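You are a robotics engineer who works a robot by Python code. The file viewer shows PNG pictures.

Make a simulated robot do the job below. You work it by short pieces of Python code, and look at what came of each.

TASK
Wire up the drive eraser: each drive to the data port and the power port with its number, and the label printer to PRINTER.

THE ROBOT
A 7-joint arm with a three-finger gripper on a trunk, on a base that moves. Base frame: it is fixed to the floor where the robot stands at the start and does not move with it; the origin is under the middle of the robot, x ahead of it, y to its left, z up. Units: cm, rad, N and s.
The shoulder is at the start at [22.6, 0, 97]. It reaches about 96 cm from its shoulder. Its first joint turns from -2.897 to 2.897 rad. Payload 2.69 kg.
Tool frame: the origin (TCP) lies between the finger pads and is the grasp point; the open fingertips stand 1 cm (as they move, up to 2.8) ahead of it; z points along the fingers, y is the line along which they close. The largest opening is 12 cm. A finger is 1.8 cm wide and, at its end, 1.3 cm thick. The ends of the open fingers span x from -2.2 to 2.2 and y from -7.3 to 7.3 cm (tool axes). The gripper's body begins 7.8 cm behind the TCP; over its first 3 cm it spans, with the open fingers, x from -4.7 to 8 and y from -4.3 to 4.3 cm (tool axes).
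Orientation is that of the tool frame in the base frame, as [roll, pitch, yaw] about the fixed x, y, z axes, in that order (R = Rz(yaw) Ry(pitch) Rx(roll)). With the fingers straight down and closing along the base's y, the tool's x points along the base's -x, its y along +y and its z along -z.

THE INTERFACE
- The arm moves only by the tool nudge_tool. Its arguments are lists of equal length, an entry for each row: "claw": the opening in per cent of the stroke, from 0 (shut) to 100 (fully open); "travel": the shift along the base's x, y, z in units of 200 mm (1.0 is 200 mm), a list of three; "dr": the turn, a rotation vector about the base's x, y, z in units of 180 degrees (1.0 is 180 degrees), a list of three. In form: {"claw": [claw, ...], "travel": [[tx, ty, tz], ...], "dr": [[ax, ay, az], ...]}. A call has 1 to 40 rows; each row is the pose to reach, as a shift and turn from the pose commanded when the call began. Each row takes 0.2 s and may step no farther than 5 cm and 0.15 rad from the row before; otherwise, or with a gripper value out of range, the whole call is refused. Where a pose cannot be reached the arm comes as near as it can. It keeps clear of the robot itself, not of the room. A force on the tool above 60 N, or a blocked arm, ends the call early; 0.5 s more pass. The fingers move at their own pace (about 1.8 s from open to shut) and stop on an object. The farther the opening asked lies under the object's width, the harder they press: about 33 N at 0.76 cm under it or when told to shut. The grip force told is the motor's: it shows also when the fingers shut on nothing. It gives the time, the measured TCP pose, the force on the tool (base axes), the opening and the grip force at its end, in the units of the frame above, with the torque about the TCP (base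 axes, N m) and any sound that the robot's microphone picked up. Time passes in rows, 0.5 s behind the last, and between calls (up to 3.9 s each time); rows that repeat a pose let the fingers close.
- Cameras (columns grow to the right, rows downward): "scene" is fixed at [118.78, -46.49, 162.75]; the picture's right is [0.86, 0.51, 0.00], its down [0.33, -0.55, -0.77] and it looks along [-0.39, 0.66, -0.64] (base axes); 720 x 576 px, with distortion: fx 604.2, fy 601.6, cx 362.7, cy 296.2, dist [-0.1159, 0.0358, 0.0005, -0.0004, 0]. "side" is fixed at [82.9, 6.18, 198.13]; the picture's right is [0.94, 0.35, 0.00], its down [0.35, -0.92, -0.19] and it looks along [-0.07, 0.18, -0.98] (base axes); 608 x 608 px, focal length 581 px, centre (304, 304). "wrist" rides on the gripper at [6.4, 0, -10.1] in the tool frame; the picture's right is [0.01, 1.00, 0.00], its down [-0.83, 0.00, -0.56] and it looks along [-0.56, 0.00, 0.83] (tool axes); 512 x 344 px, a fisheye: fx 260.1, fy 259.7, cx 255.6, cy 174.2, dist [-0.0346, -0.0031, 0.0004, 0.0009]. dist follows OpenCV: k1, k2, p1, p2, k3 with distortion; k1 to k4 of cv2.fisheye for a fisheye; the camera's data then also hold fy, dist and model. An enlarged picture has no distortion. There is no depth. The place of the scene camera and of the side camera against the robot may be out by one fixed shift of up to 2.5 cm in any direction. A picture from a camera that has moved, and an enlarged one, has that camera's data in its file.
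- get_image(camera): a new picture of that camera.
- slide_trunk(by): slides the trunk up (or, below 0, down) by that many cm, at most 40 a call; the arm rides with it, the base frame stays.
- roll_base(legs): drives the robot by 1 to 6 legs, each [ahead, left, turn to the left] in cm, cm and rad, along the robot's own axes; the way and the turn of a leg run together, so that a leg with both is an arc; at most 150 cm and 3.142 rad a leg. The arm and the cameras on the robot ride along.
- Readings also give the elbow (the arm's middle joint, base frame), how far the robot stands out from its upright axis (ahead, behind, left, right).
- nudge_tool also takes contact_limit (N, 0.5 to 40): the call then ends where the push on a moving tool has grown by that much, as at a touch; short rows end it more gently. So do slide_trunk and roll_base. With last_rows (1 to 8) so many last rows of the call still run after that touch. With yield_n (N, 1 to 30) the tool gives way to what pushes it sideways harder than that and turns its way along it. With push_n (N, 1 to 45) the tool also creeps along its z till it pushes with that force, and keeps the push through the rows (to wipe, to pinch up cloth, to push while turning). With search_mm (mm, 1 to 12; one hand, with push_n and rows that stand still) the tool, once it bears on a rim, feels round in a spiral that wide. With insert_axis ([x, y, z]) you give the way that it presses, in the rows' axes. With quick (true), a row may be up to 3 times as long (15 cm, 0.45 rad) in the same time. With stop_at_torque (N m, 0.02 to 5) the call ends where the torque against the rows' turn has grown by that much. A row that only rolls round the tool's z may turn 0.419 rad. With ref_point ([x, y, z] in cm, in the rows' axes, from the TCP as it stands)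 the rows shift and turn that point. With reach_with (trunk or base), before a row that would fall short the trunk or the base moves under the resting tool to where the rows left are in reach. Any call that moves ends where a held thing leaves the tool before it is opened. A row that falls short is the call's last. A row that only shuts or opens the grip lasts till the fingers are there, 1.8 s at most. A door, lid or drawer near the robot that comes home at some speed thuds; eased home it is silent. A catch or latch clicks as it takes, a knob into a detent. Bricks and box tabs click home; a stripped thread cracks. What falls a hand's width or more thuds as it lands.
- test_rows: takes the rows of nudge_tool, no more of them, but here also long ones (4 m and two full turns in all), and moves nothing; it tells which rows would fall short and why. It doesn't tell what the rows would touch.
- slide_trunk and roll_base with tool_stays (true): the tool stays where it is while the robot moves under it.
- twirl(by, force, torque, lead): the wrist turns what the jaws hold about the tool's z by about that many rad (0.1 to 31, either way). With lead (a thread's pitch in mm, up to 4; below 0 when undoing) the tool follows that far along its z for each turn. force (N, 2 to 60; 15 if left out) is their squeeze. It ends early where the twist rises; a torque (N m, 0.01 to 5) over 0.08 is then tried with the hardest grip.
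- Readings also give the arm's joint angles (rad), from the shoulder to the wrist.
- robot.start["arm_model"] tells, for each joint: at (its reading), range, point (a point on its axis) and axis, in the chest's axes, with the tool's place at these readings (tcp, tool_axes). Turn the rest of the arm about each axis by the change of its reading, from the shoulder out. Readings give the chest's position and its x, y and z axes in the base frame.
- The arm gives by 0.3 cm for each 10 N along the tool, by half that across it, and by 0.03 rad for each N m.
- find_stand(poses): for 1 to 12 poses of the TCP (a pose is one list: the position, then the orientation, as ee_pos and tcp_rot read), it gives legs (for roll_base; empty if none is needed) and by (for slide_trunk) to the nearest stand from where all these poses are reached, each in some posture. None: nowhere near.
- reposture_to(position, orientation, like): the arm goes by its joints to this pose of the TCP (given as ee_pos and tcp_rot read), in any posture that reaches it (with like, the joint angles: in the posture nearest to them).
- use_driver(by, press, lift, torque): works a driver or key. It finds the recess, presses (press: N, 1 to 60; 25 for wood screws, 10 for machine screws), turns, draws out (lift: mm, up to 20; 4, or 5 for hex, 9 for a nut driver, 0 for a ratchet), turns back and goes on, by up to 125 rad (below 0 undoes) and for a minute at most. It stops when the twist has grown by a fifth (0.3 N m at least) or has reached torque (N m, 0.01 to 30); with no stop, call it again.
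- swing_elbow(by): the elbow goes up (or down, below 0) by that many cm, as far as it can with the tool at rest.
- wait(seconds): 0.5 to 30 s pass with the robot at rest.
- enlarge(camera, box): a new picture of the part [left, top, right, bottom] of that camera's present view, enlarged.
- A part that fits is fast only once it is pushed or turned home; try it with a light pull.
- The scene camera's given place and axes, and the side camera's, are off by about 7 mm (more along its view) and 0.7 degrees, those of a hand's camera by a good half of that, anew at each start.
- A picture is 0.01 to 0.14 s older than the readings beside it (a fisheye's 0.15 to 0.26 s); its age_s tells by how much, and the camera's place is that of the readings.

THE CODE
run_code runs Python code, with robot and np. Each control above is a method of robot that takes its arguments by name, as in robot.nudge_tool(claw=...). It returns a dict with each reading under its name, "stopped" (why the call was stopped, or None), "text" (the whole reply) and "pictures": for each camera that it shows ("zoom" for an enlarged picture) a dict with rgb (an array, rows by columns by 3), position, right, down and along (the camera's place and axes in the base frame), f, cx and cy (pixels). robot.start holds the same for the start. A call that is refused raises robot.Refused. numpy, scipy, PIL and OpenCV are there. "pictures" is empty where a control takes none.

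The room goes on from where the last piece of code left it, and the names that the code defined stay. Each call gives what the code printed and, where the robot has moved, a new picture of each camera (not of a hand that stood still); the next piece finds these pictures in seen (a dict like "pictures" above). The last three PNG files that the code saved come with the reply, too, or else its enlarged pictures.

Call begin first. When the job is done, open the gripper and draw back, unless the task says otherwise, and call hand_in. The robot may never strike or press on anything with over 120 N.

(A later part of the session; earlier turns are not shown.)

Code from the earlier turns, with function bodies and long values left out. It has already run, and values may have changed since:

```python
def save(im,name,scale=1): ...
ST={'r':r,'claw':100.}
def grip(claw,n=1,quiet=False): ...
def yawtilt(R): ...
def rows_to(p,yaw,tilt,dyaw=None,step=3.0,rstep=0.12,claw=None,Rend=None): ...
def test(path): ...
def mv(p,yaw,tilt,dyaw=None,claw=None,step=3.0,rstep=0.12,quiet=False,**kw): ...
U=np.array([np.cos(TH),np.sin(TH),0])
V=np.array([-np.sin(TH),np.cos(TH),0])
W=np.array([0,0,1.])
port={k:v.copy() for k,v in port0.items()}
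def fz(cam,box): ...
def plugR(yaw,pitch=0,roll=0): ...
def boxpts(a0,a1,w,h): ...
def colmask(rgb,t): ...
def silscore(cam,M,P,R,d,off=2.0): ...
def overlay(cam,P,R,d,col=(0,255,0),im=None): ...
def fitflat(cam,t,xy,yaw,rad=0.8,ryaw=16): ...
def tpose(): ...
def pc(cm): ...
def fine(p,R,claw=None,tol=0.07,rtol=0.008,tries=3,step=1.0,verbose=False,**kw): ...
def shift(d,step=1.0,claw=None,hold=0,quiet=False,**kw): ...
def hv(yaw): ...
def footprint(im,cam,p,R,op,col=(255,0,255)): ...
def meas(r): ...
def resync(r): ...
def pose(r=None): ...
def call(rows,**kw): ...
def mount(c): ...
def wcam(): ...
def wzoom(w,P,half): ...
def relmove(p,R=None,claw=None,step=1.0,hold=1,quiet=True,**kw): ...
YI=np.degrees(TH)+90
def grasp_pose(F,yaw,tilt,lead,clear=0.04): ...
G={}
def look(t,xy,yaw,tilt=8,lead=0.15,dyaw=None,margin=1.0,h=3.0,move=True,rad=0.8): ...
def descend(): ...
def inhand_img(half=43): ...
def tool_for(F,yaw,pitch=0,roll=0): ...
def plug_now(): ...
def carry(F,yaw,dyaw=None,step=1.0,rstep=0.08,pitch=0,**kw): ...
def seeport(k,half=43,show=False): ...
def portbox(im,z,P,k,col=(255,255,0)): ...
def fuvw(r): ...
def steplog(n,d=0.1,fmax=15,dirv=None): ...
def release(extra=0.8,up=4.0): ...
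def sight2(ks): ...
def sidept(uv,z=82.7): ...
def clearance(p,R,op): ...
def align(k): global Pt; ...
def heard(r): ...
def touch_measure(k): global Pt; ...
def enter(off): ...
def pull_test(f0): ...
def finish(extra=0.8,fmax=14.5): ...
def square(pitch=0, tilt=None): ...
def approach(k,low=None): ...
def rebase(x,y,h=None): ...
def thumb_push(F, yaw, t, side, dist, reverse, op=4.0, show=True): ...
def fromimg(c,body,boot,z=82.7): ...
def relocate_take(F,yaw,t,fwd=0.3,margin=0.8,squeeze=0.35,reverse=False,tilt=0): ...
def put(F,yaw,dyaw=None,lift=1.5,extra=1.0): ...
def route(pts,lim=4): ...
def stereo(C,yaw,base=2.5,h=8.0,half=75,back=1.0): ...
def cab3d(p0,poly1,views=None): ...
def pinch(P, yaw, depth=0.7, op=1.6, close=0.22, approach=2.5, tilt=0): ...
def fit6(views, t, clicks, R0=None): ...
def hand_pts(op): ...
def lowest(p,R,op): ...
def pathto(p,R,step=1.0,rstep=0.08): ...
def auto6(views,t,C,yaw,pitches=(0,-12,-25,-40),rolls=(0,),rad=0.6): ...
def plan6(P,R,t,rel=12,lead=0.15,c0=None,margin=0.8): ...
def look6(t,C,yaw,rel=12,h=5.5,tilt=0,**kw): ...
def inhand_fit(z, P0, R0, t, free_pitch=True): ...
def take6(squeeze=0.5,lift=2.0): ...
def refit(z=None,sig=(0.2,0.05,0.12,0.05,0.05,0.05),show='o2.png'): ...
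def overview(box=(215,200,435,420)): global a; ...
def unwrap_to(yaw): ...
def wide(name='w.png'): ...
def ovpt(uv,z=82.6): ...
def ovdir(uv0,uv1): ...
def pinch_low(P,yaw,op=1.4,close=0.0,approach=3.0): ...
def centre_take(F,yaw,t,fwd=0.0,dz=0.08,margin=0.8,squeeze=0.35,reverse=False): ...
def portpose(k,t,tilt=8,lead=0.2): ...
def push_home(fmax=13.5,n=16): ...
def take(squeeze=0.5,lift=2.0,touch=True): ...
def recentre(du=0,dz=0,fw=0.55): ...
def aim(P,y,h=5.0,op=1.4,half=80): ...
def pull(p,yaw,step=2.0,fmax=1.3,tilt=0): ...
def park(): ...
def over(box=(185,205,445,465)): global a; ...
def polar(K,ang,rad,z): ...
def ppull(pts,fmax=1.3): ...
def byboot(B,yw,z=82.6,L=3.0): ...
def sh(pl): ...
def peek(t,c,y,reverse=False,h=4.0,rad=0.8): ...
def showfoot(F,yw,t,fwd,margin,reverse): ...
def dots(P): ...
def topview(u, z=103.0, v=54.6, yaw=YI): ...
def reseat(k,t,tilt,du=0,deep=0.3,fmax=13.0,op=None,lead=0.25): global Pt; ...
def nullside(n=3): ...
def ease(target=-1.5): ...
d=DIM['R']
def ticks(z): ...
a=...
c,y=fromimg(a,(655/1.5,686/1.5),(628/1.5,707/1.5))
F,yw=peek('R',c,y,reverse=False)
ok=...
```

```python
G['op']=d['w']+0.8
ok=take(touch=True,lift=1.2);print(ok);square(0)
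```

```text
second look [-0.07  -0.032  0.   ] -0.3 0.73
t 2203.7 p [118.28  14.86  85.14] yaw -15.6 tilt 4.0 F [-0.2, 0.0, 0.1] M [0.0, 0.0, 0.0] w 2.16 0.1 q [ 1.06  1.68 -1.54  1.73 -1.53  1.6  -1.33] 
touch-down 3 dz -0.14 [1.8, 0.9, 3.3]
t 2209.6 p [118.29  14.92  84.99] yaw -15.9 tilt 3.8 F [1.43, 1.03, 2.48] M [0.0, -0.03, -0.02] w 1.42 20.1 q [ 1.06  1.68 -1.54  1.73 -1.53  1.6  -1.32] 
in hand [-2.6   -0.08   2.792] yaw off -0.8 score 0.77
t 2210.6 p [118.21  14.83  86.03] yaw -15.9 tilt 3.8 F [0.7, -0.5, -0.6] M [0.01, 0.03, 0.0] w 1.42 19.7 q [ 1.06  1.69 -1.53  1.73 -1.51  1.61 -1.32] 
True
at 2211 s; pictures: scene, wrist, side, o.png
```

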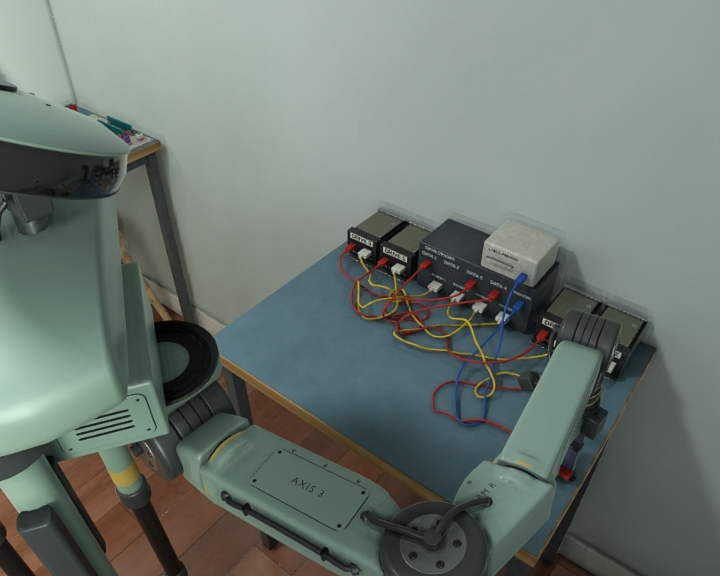

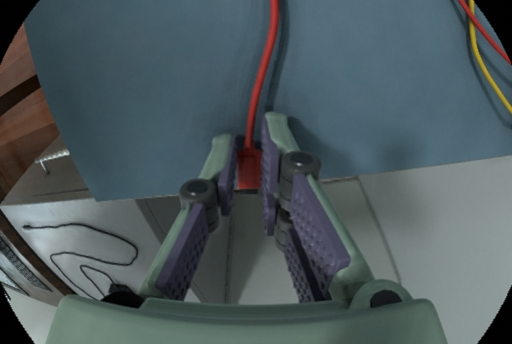

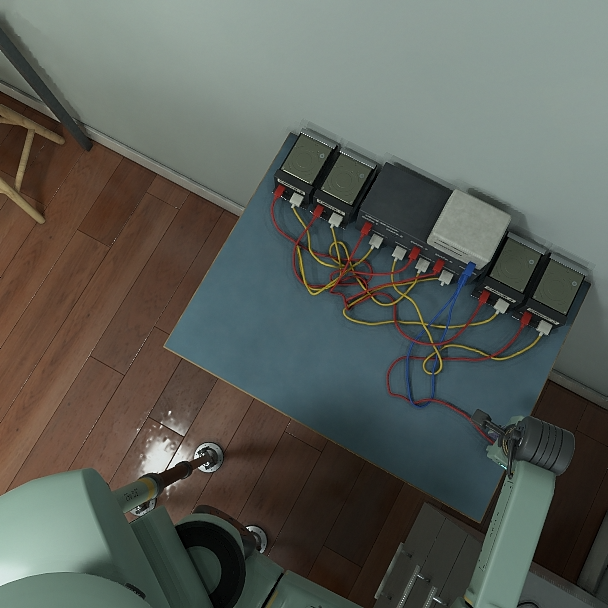

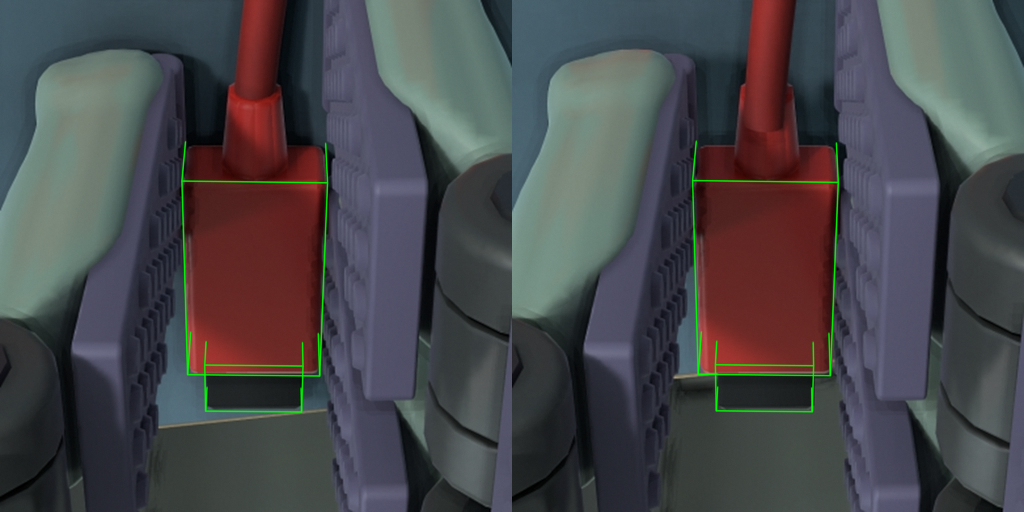

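```python
ok=ppull([([123.5,14,83.6],-10),([126,13.5,83.6],-10),([128.5,13,83.6],-10),([130.5,12.5,83.6],-10)],fmax=0.8);print(ok)
b=fz('side',(370,300,560,460));save(b['rgb'],'b.png',1.4)
```

```text
[123.6  13.9  83.6] [-0.3  -0.17 -0.04]
   [126.   13.5  83.6] [-0.02 -0.03 -0.16]
   [128.5  13.   83.6] [-0.15  0.35 -0.1 ]
   [130.5  12.4  83.7] [-0.14  0.1  -0.31]
True
at 2221 s; pictures: scene, wrist, side, b.png
```

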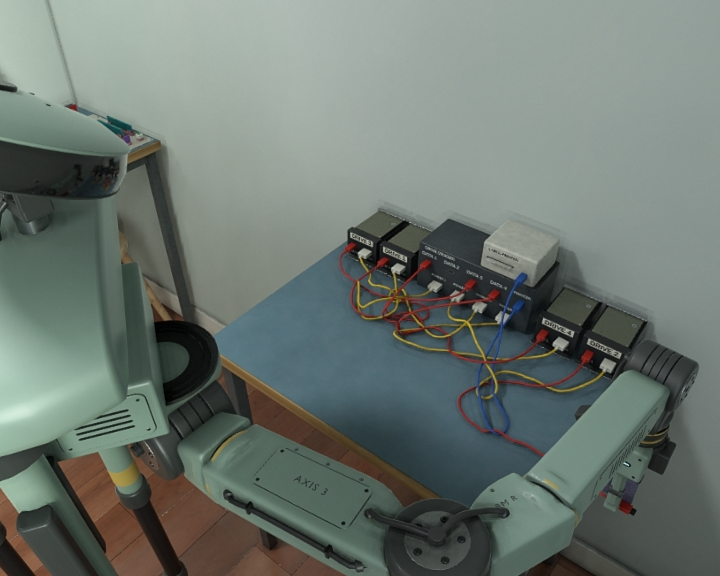

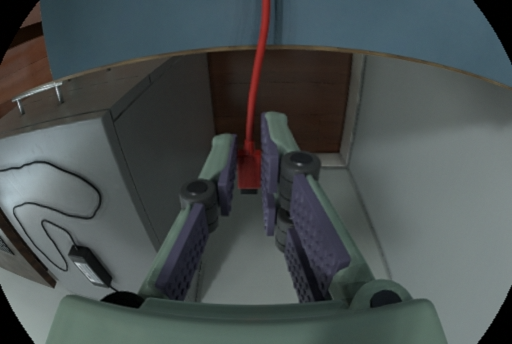

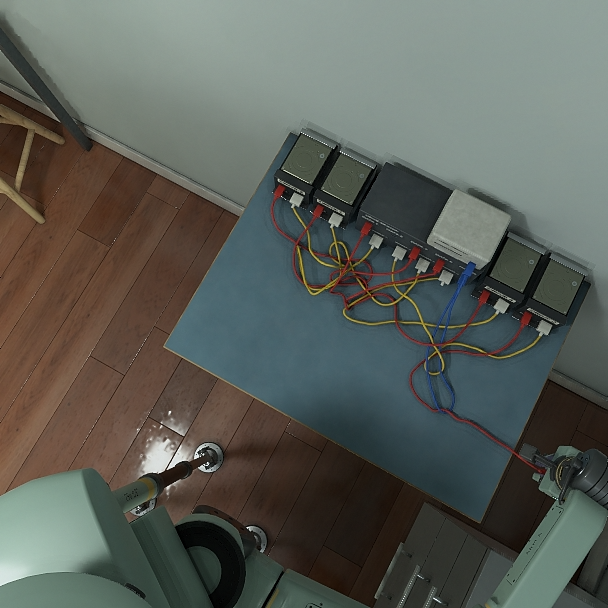

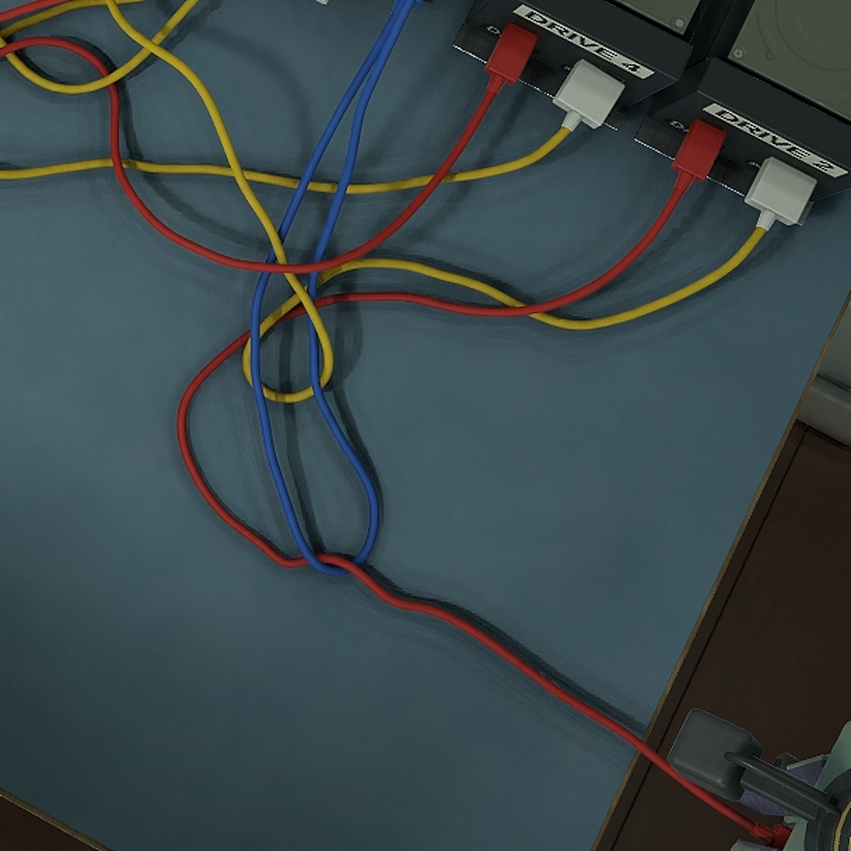

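```python
K=np.array([108.5,14,0])
pts=[(polar(K,an,22,83.8),an-5) for an in(-20,-38,-55,-70)]+[(polar(K,-72,rr,83.8),-75) for rr in(24,26,28,30)]
for F_,y_ in pts[3::2]:
    p,R=tool_for(F_,np.radians(y_));yy,tt=yawtilt(R);print(np.round(F_,1),test(rows_to(p,yy,tt))['text'])
print(ST['r']['elbow'],[k for k in ST['r'].keys()])
w=wcam();save(w['rgb'],'o.png')
```

```text
[116.   -6.7  83.8] every row is in reach
[116.5 -10.7  83.8] every row is in reach
[117.8 -14.5  83.8] every row is in reach
[112.22, -20.09, 107.9] ['stopped', 'text', 't', 'ee_pos', 'tcp_rot', 'force', 'mean force', 'moment', 'gripper_width', 'finger_force', 'joint angles', 'elbow', "joints allow a turn about the tool's z of", 'trunk travel left (down, up)', 'robot x, y, heading', 'stands out', 'chest position', 'chest axes', 'pictures']
at 2221 s; pictures: scene, wrist, side, o.png
```

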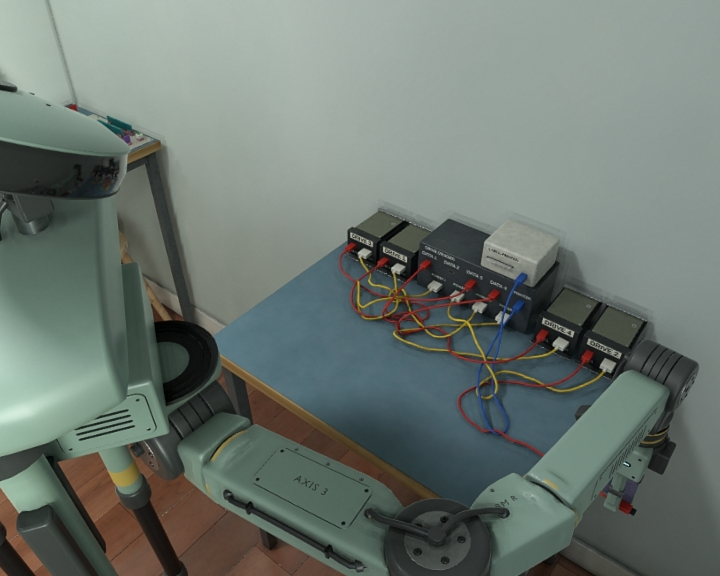

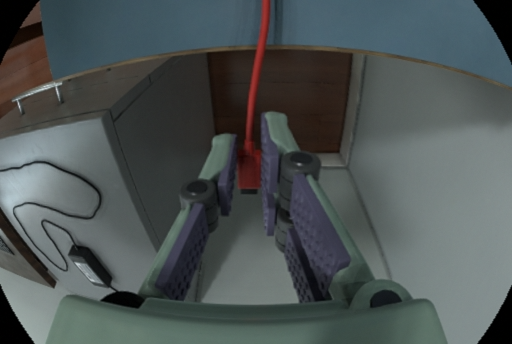

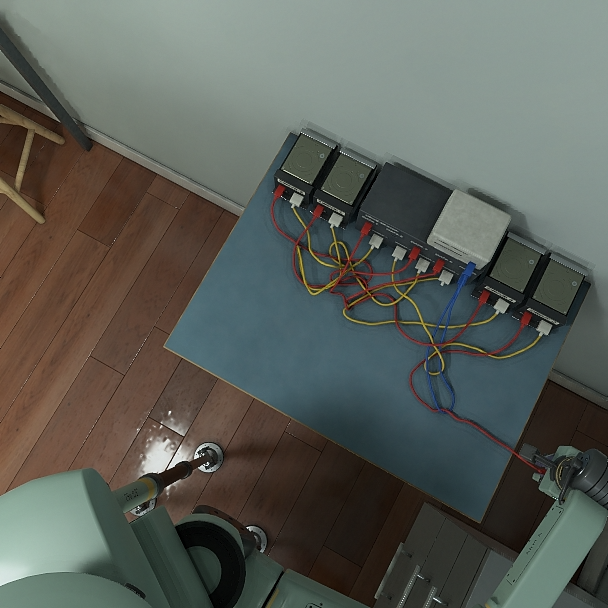

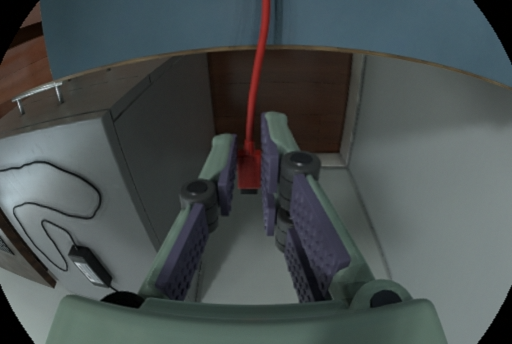

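```python
ok=ppull(pts[:3],fmax=0.8);print(ok,ST['r']['elbow'])
b=fz('side',(370,300,560,460));save(b['rgb'],'b.png',1.2)
```

```text
[129.2   6.7  83.7] [-0.33  0.36 -0.13]
   [126.    0.4  83.7] [-0.73  0.36  0.09]
  limit 
False [109.86, -30.32, 108.41]
at 2228 s; pictures: scene, wrist, side, b.png
```

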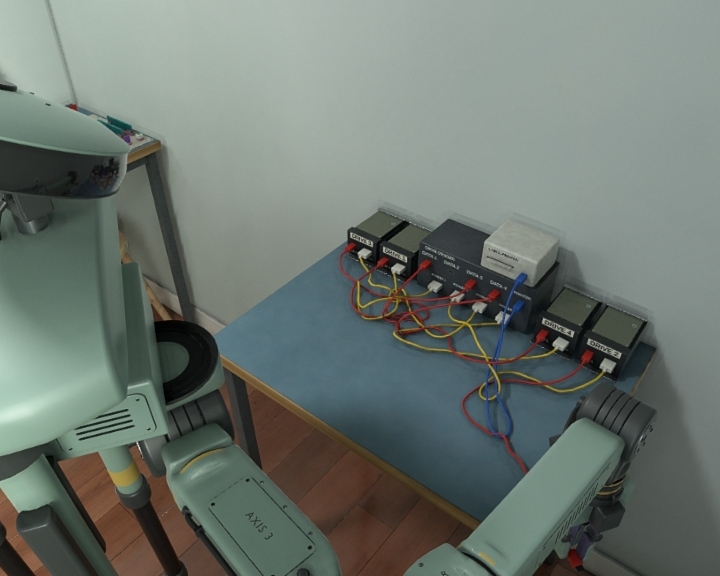

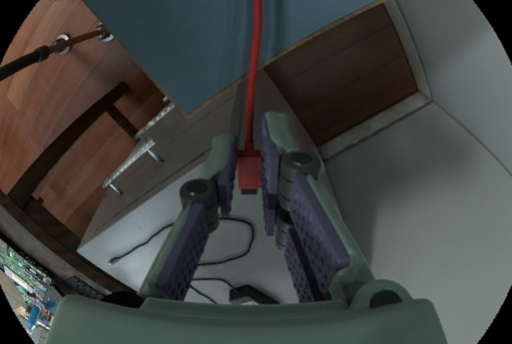

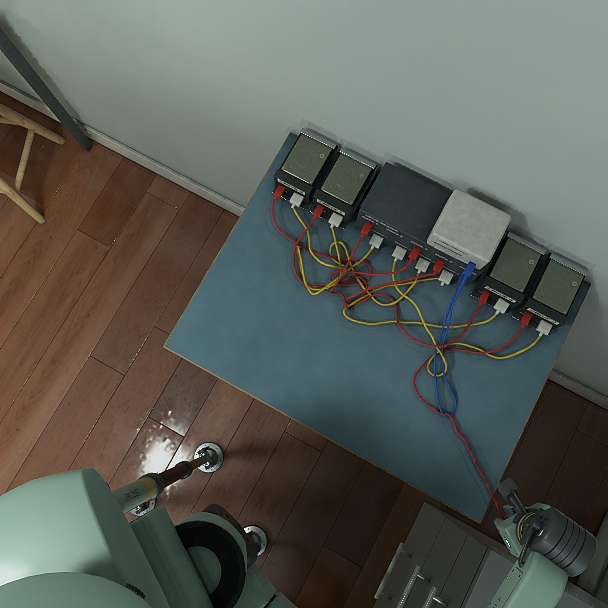

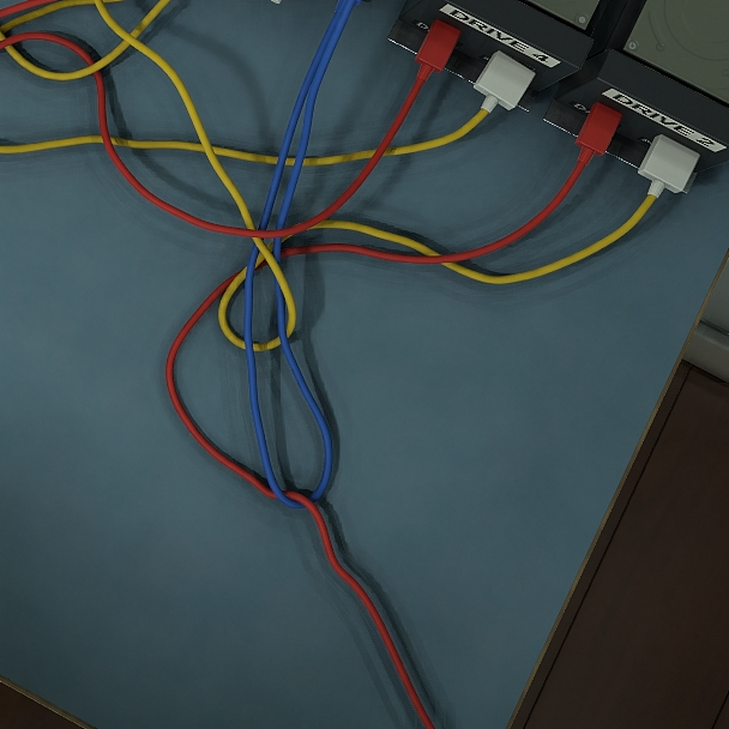

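```python
pts=[(polar(K,an,21.8,83.8),an-5) for an in(-52,-66)]+[(polar(K,-75,rr,83.8),-78) for rr in(22,23,24)]
ok=ppull(pts,fmax=1.3);print(ok,ST['r']['elbow'])
b=fz('side',(370,300,560,460));save(b['rgb'],'b.png',1.2)
```

```text
[121.7  -3.2  83.9] [-0.31  0.46  0.3 ]
   [117.4  -6.   83.7] [-0.16  0.57 -0.16]
   [114.2  -7.2  83.8] [-0.21  0.49  0.03]
   [114.4  -8.3  83.9] [-0.38  1.25 -0.03]
  limit 
False [104.92, -38.82, 108.96]
at 2240 s; pictures: scene, wrist, side, b.png
```

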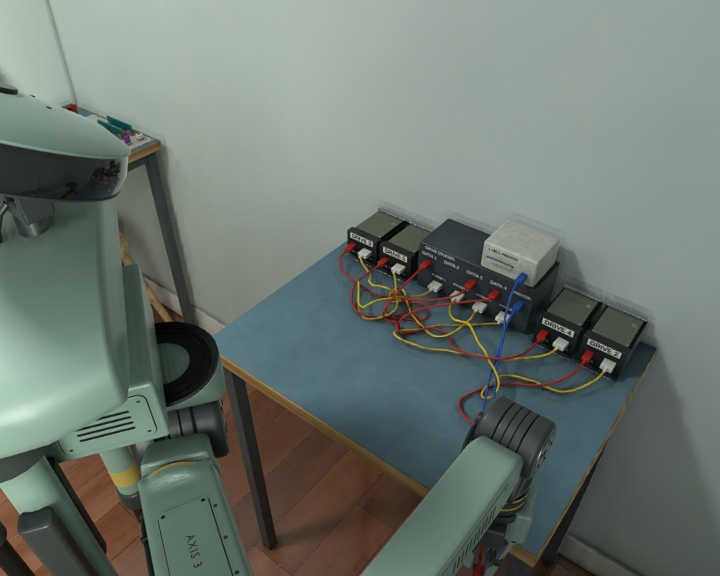

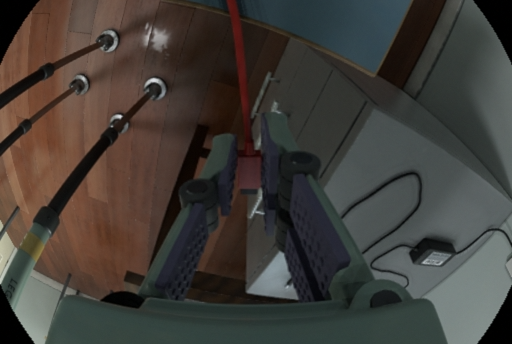

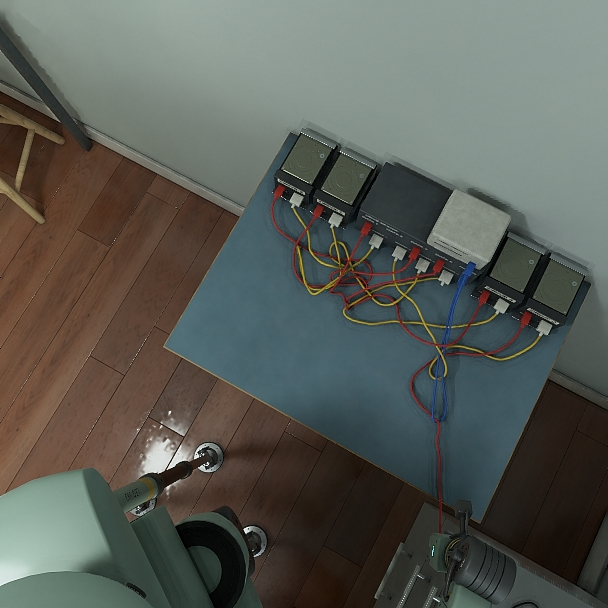

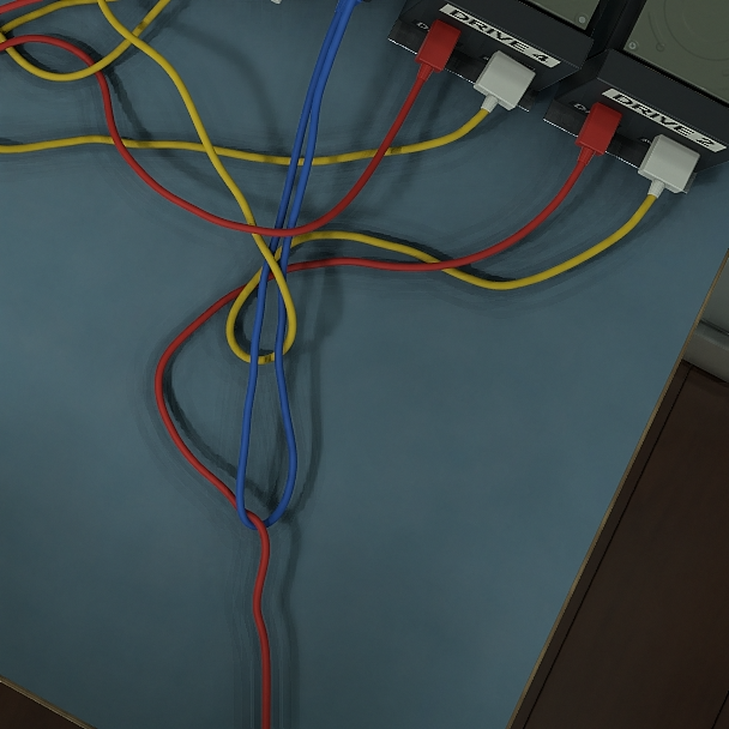

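```python
ok=ppull([([113,-8.0,87],-80),([110,-9,90.5],-82)],fmax=1.5);print(ok,ST['r']['elbow'])
if ok:
    F0=plug_now()[0];h_=hv(np.radians(-80))
    ok=ppull([(F0+h_*s,-82) for s in(0.5,1,1.5,2,2.5,3)],fmax=2.0);print(ok,ST['r']['elbow'])
b=fz('side',(380,320,500,460));save(b['rgb'],'b.png',1.2)
```

```text
[113.   -8.   87.1] [-0.3   0.47 -0.06]
   [110.2  -9.   90.4] [-0.19  1.13 -0.34]
True [102.91, -39.83, 112.85]
   [110.2  -9.5  90.5] [-0.17  0.14  0.01]
   [110.4  -9.9  90.4] [0.08 0.06 0.06]
   [110.4 -10.5  90.4] [-0.19  0.04 -0.02]
   [110.4 -10.9  90.4] [0.18 0.13 0.01]
   [110.5 -11.4  90.5] [-0.02  0.19 -0.09]
   [110.8 -11.9  90.4] [-0.11  0.14 -0.07]
True [100.83, -42.27, 112.09]
at 2257 s; pictures: scene, wrist, side, b.png
```

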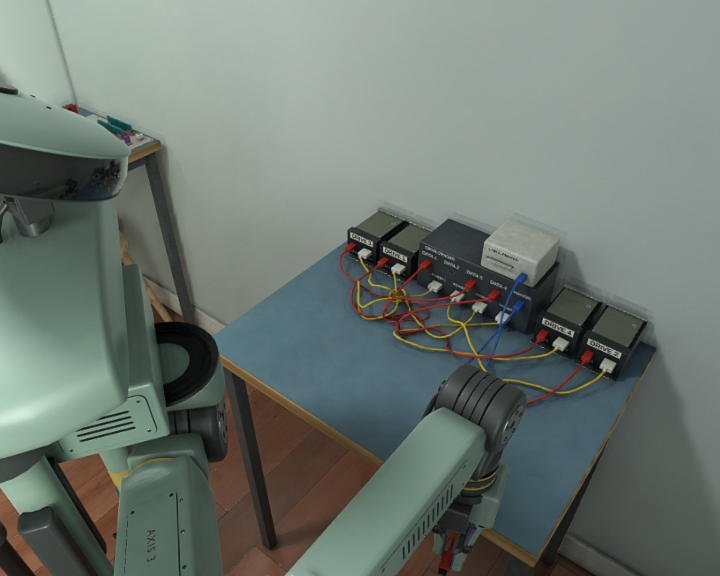

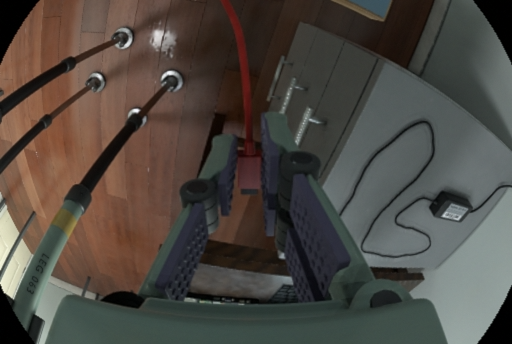

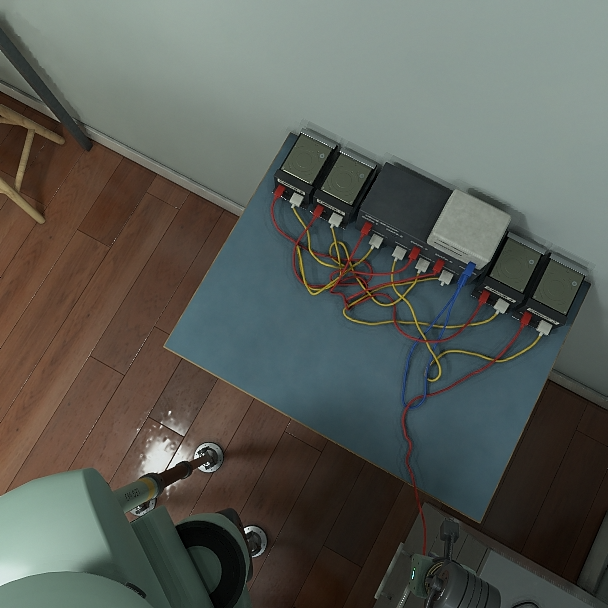

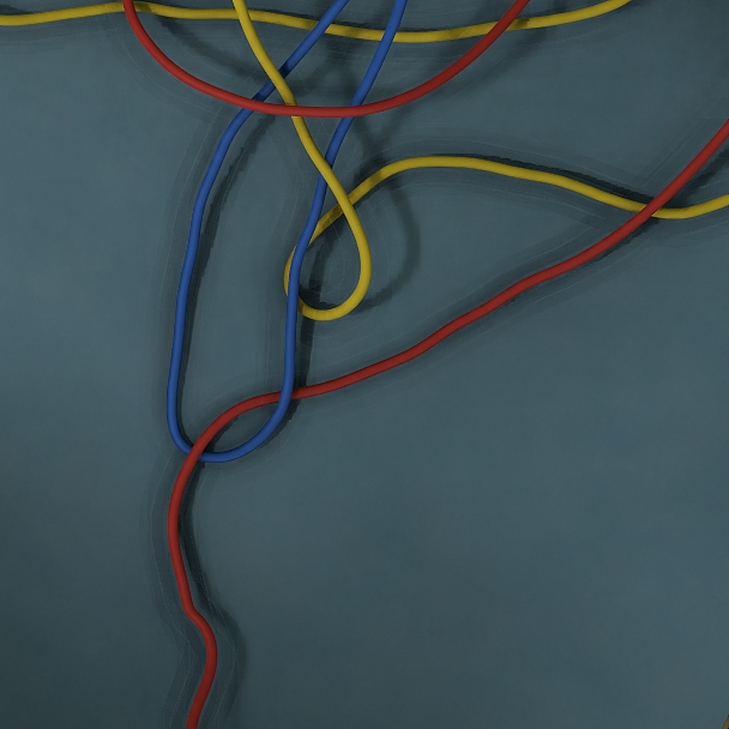

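```python
pts=[([106,-5,93],-100),([97,-1,94],-125),([87,5,90],-155),([79.5,13,86],-180),([77.5,20.5,83.5],-200)]
p,R=pose()
for F_,y_ in pts:
    p,R=tool_for(np.array(F_,float),np.radians(y_));yy,tt=yawtilt(R)
    print(F_,test(rows_to(p,yy,tt,np.radians(y_+82)))['text'][:200])
```

```text
[106, -5, 93] every row is in reach
[97, -1, 94] every row is in reach
[87, 5, 90] every row is in reach
[79.5, 13, 86] every row is in reach
[77.5, 20.5, 83.5] every row is in reach
at 2257 s; pictures: scene, wrist, side
```

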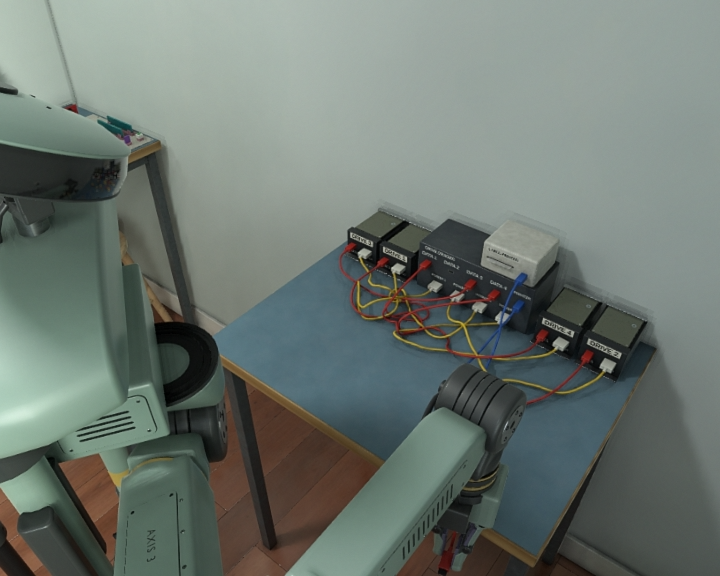

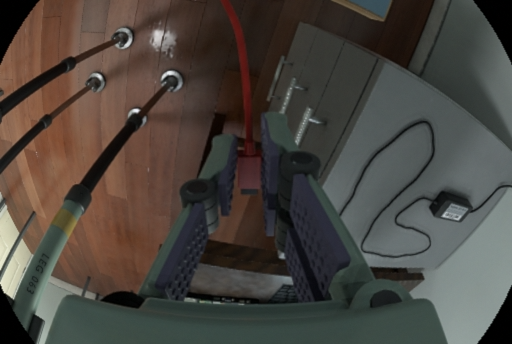

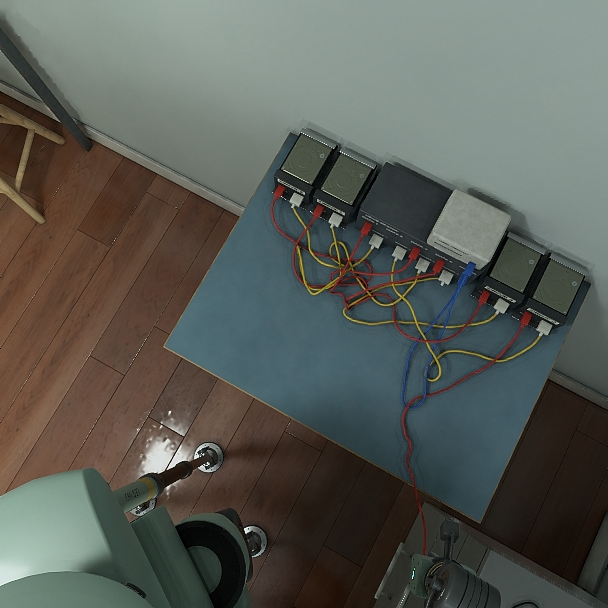

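```python
ok=ppull(pts,fmax=0.9);print(ok,np.round(ST['r']['joint angles'],2),ST['r']["joints allow a turn about the tool's z of"])
b=fz('side',(270,290,530,470));save(b['rgb'],'b.png',1.4)
```

```text
[106.   -5.1  93. ] [-0.02  0.06  0.11]
   [97.  -0.9 94. ] [ 0.09 -0.22 -0.04]
   [87.1  5.  90. ] [-0.17 -0.19  0.11]
   [79.4 13.  86.1] [-0.07 -0.18 -0.35]
   [77.4 20.5 83.4] [ 0.17  0.09 -0.16]
True [ 0.6   1.92 -1.56  2.27 -1.27  1.29  2.85] [0.175, -5.934]
at 2284 s; pictures: scene, wrist, side, b.png
```

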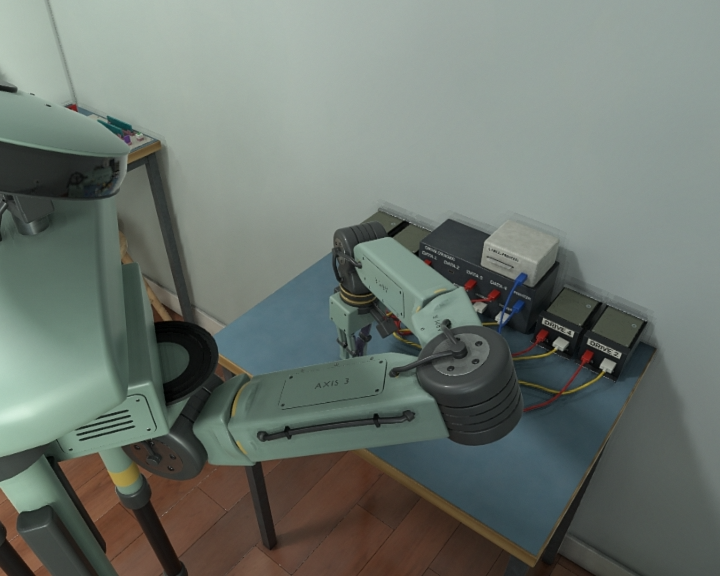

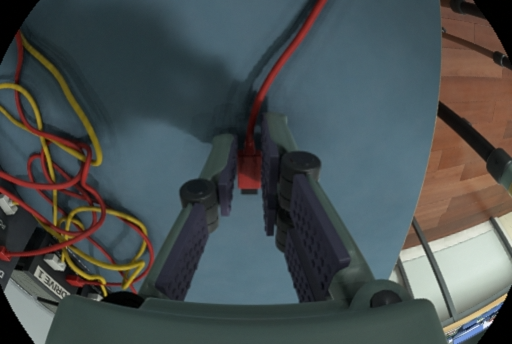

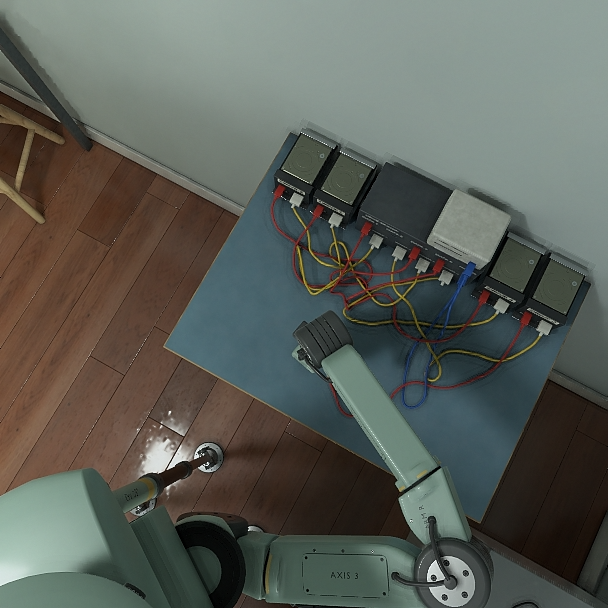

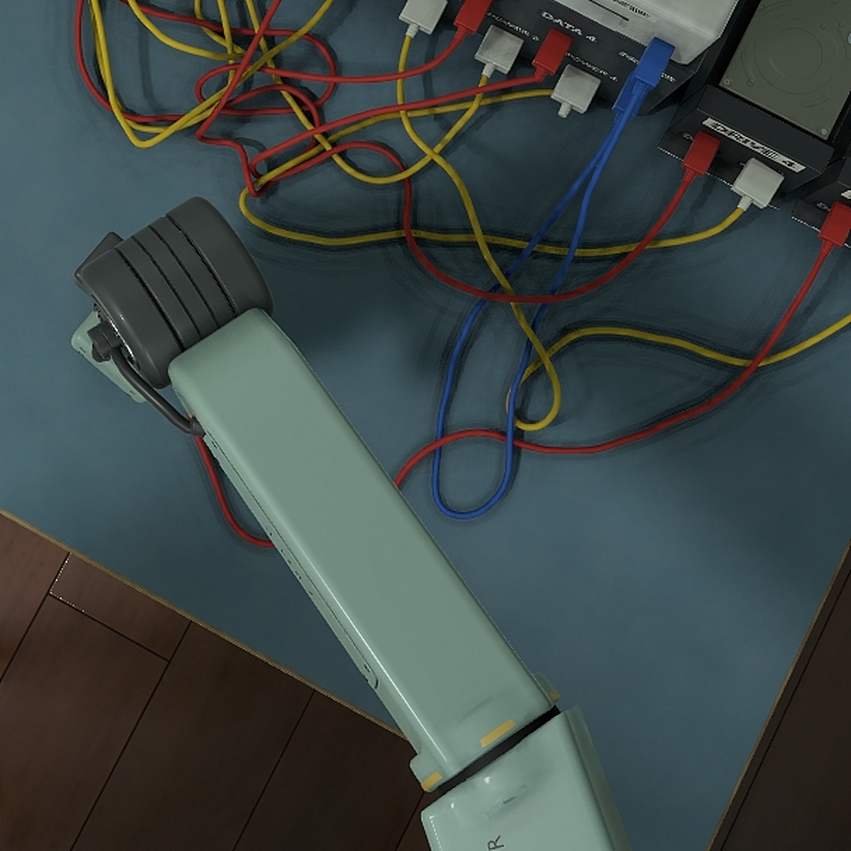

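```python
Fd=np.array([77.3,21.3,82.31])
carry(Fd+[0,0,1],153,step=0.5,contact_limit=4)
p,R=tool_for(Fd,np.radians(153));relmove(p+[0,0,0.03],R,step=0.3,contact_limit=4,quiet=False)
grip(pc(2.6),3,True);shift([0,0,8],quiet=True)
mv([79,19,95],0,0,dyaw=207,claw=pc(5),quiet=True)
mv([79,19,94],130,3,dyaw=130,quiet=True)
look('R',Fd[:2]-hv(np.radians(150))[:2]*1.22,135,tilt=4,lead=0.15,margin=0.7,rad=1.3)
print(ST['r']["joints allow a turn about the tool's z of"])
```

```text
t 2284.8 p [79.92 20.02 85.89] yaw 152.5 tilt 4.0 F [1.0, -0.4, 0.1] M [-0.03, 0.04, 0.04] w 1.42 19.7 q [ 0.59  1.94 -1.57  2.26 -1.27  1.27  2.98] 
t 2286.2 p [79.81 19.9  84.87] yaw 153.1 tilt 4.0 F [-1.2, -0.3, 0.1] M [-0.04, -0.01, 0.0] w 1.42 20.1 q [ 0.58  1.93 -1.6   2.26 -1.3   1.26  2.98] 
plug [77.78  21.728 82.31 ] yaw 124.3 score 0.78 q [ 0.54  1.6  -1.35  2.27 -1.42  1.65 -2.88]
[5.934, 0.0]
at 2302 s; pictures: scene, wrist, side, o.png
```

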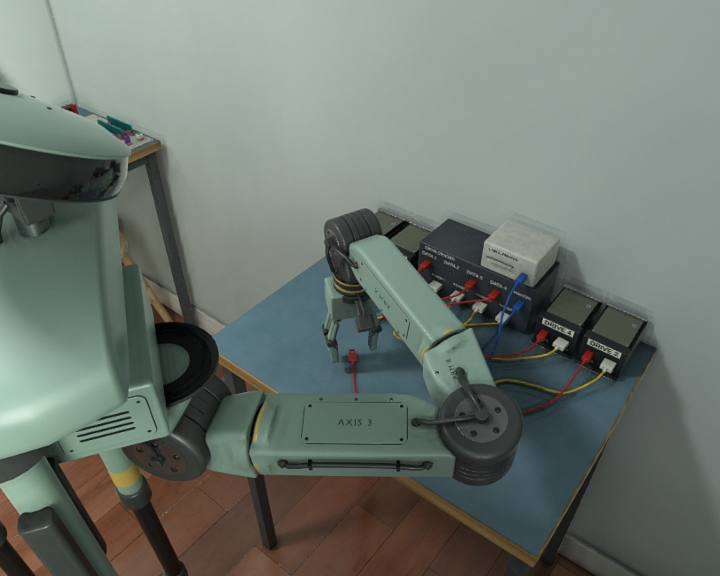

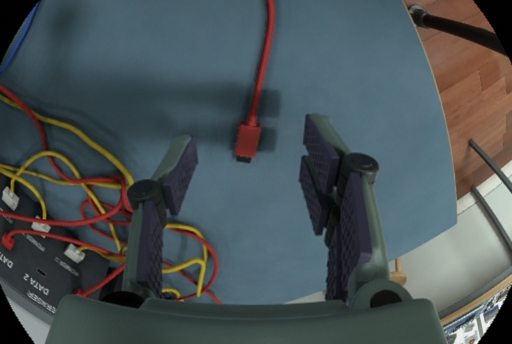

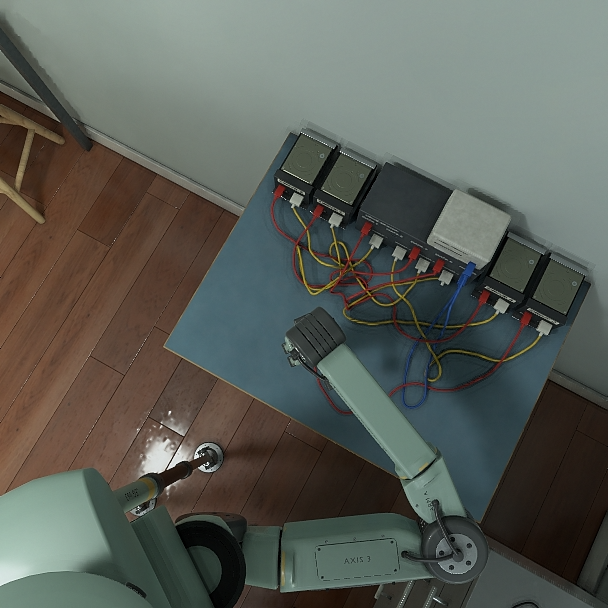

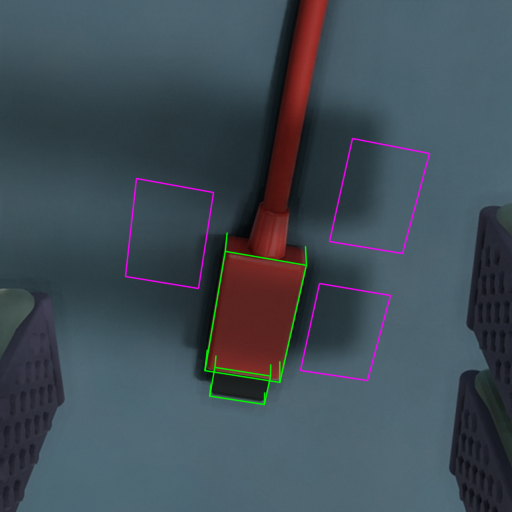

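```python
ok=take(touch=True,lift=2.0);print(ok);square(0)
```

```text
second look [-0.059 -0.063  0.   ] -0.3 0.76
t 2306.7 p [79.37 19.63 85.1 ] yaw 124.6 tilt 3.8 F [-0.4, 0.3, 0.9] M [0.0, -0.01, -0.02] w 2.11 0.1 q [ 0.55  1.59 -1.42  2.29 -1.49  1.61 -2.7 ] 
touch-down 3 dz -0.14 [0.0, 0.3, 2.4]
t 2312.3 p [79.2  19.62 84.89] yaw 124.5 tilt 4.2 F [-0.55, -0.58, 1.78] M [-0.01, 0.06, 0.0] w 1.41 19.4 q [ 0.56  1.58 -1.43  2.3  -1.5   1.6  -2.7 ] 
in hand [-2.318 -0.059  2.741] yaw off -1.2 score 0.74
t 2313.8 p [79.19 19.55 86.81] yaw 124.5 tilt 4.2 F [-0.3, 0.1, 0.3] M [0.02, 0.03, -0.01] w 1.41 19.0 q [ 0.55  1.61 -1.38  2.29 -1.45  1.62 -2.7 ] 
True
at 2314 s; pictures: scene, wrist, side, o.png
```

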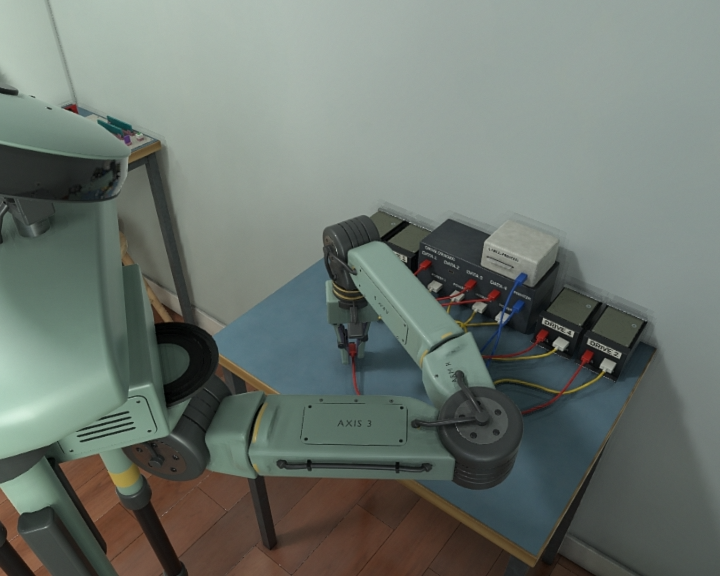

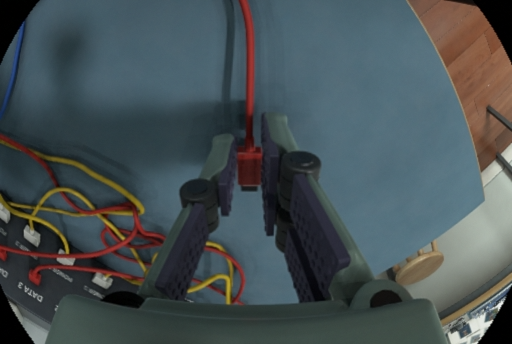

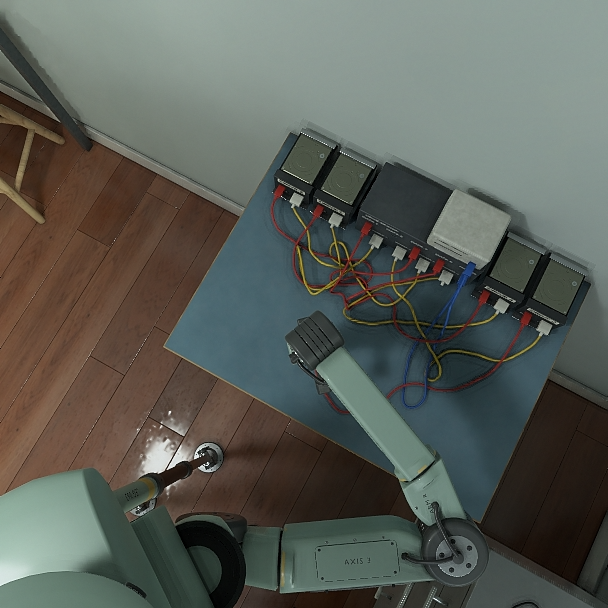

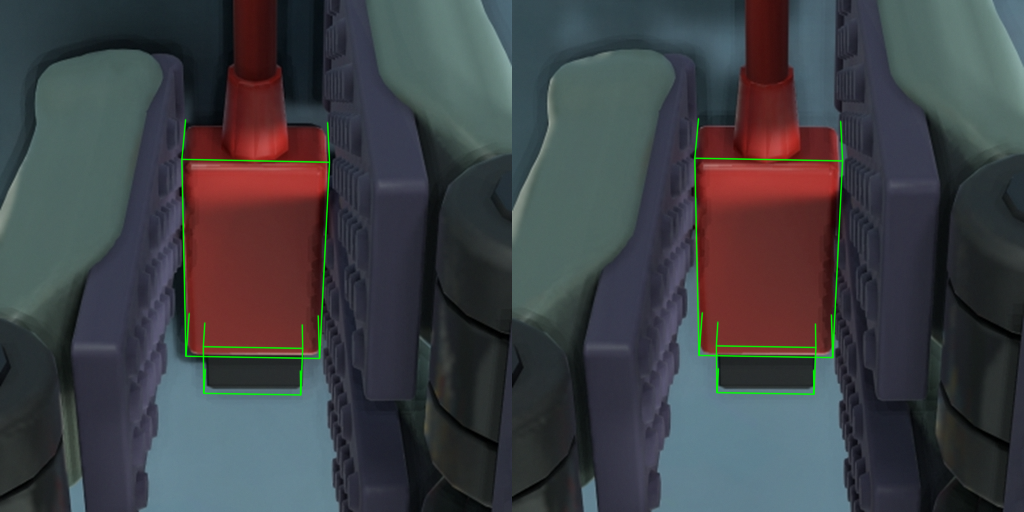

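```python
k='D2'
ok=ppull([([80,25,91],118),([84,31,94],105),([86,36,94],92),([86.2,39,93],85),(port[k]-V*3.5+W*2.5,YI)],fmax=0.9);print(ok)
save(wzoom(wcam(),np.array([92,32,85]),150)['rgb'],'o.png',1.4)
```

```text
[80.  24.9 91. ] [-0.05 -0.03 -0.17]
   [83.9 31.1 93.9] [-0.17 -0.15  0.02]
   [86.  35.9 94. ] [ 0.06 -0.1  -0.26]
   [86.3 39.  93. ] [ 0.04  0.16 -0.37]
   [86.2 41.5 91.7] [0.04 0.05 0.  ]
True
at 2332 s; pictures: scene, wrist, side, o.png
```

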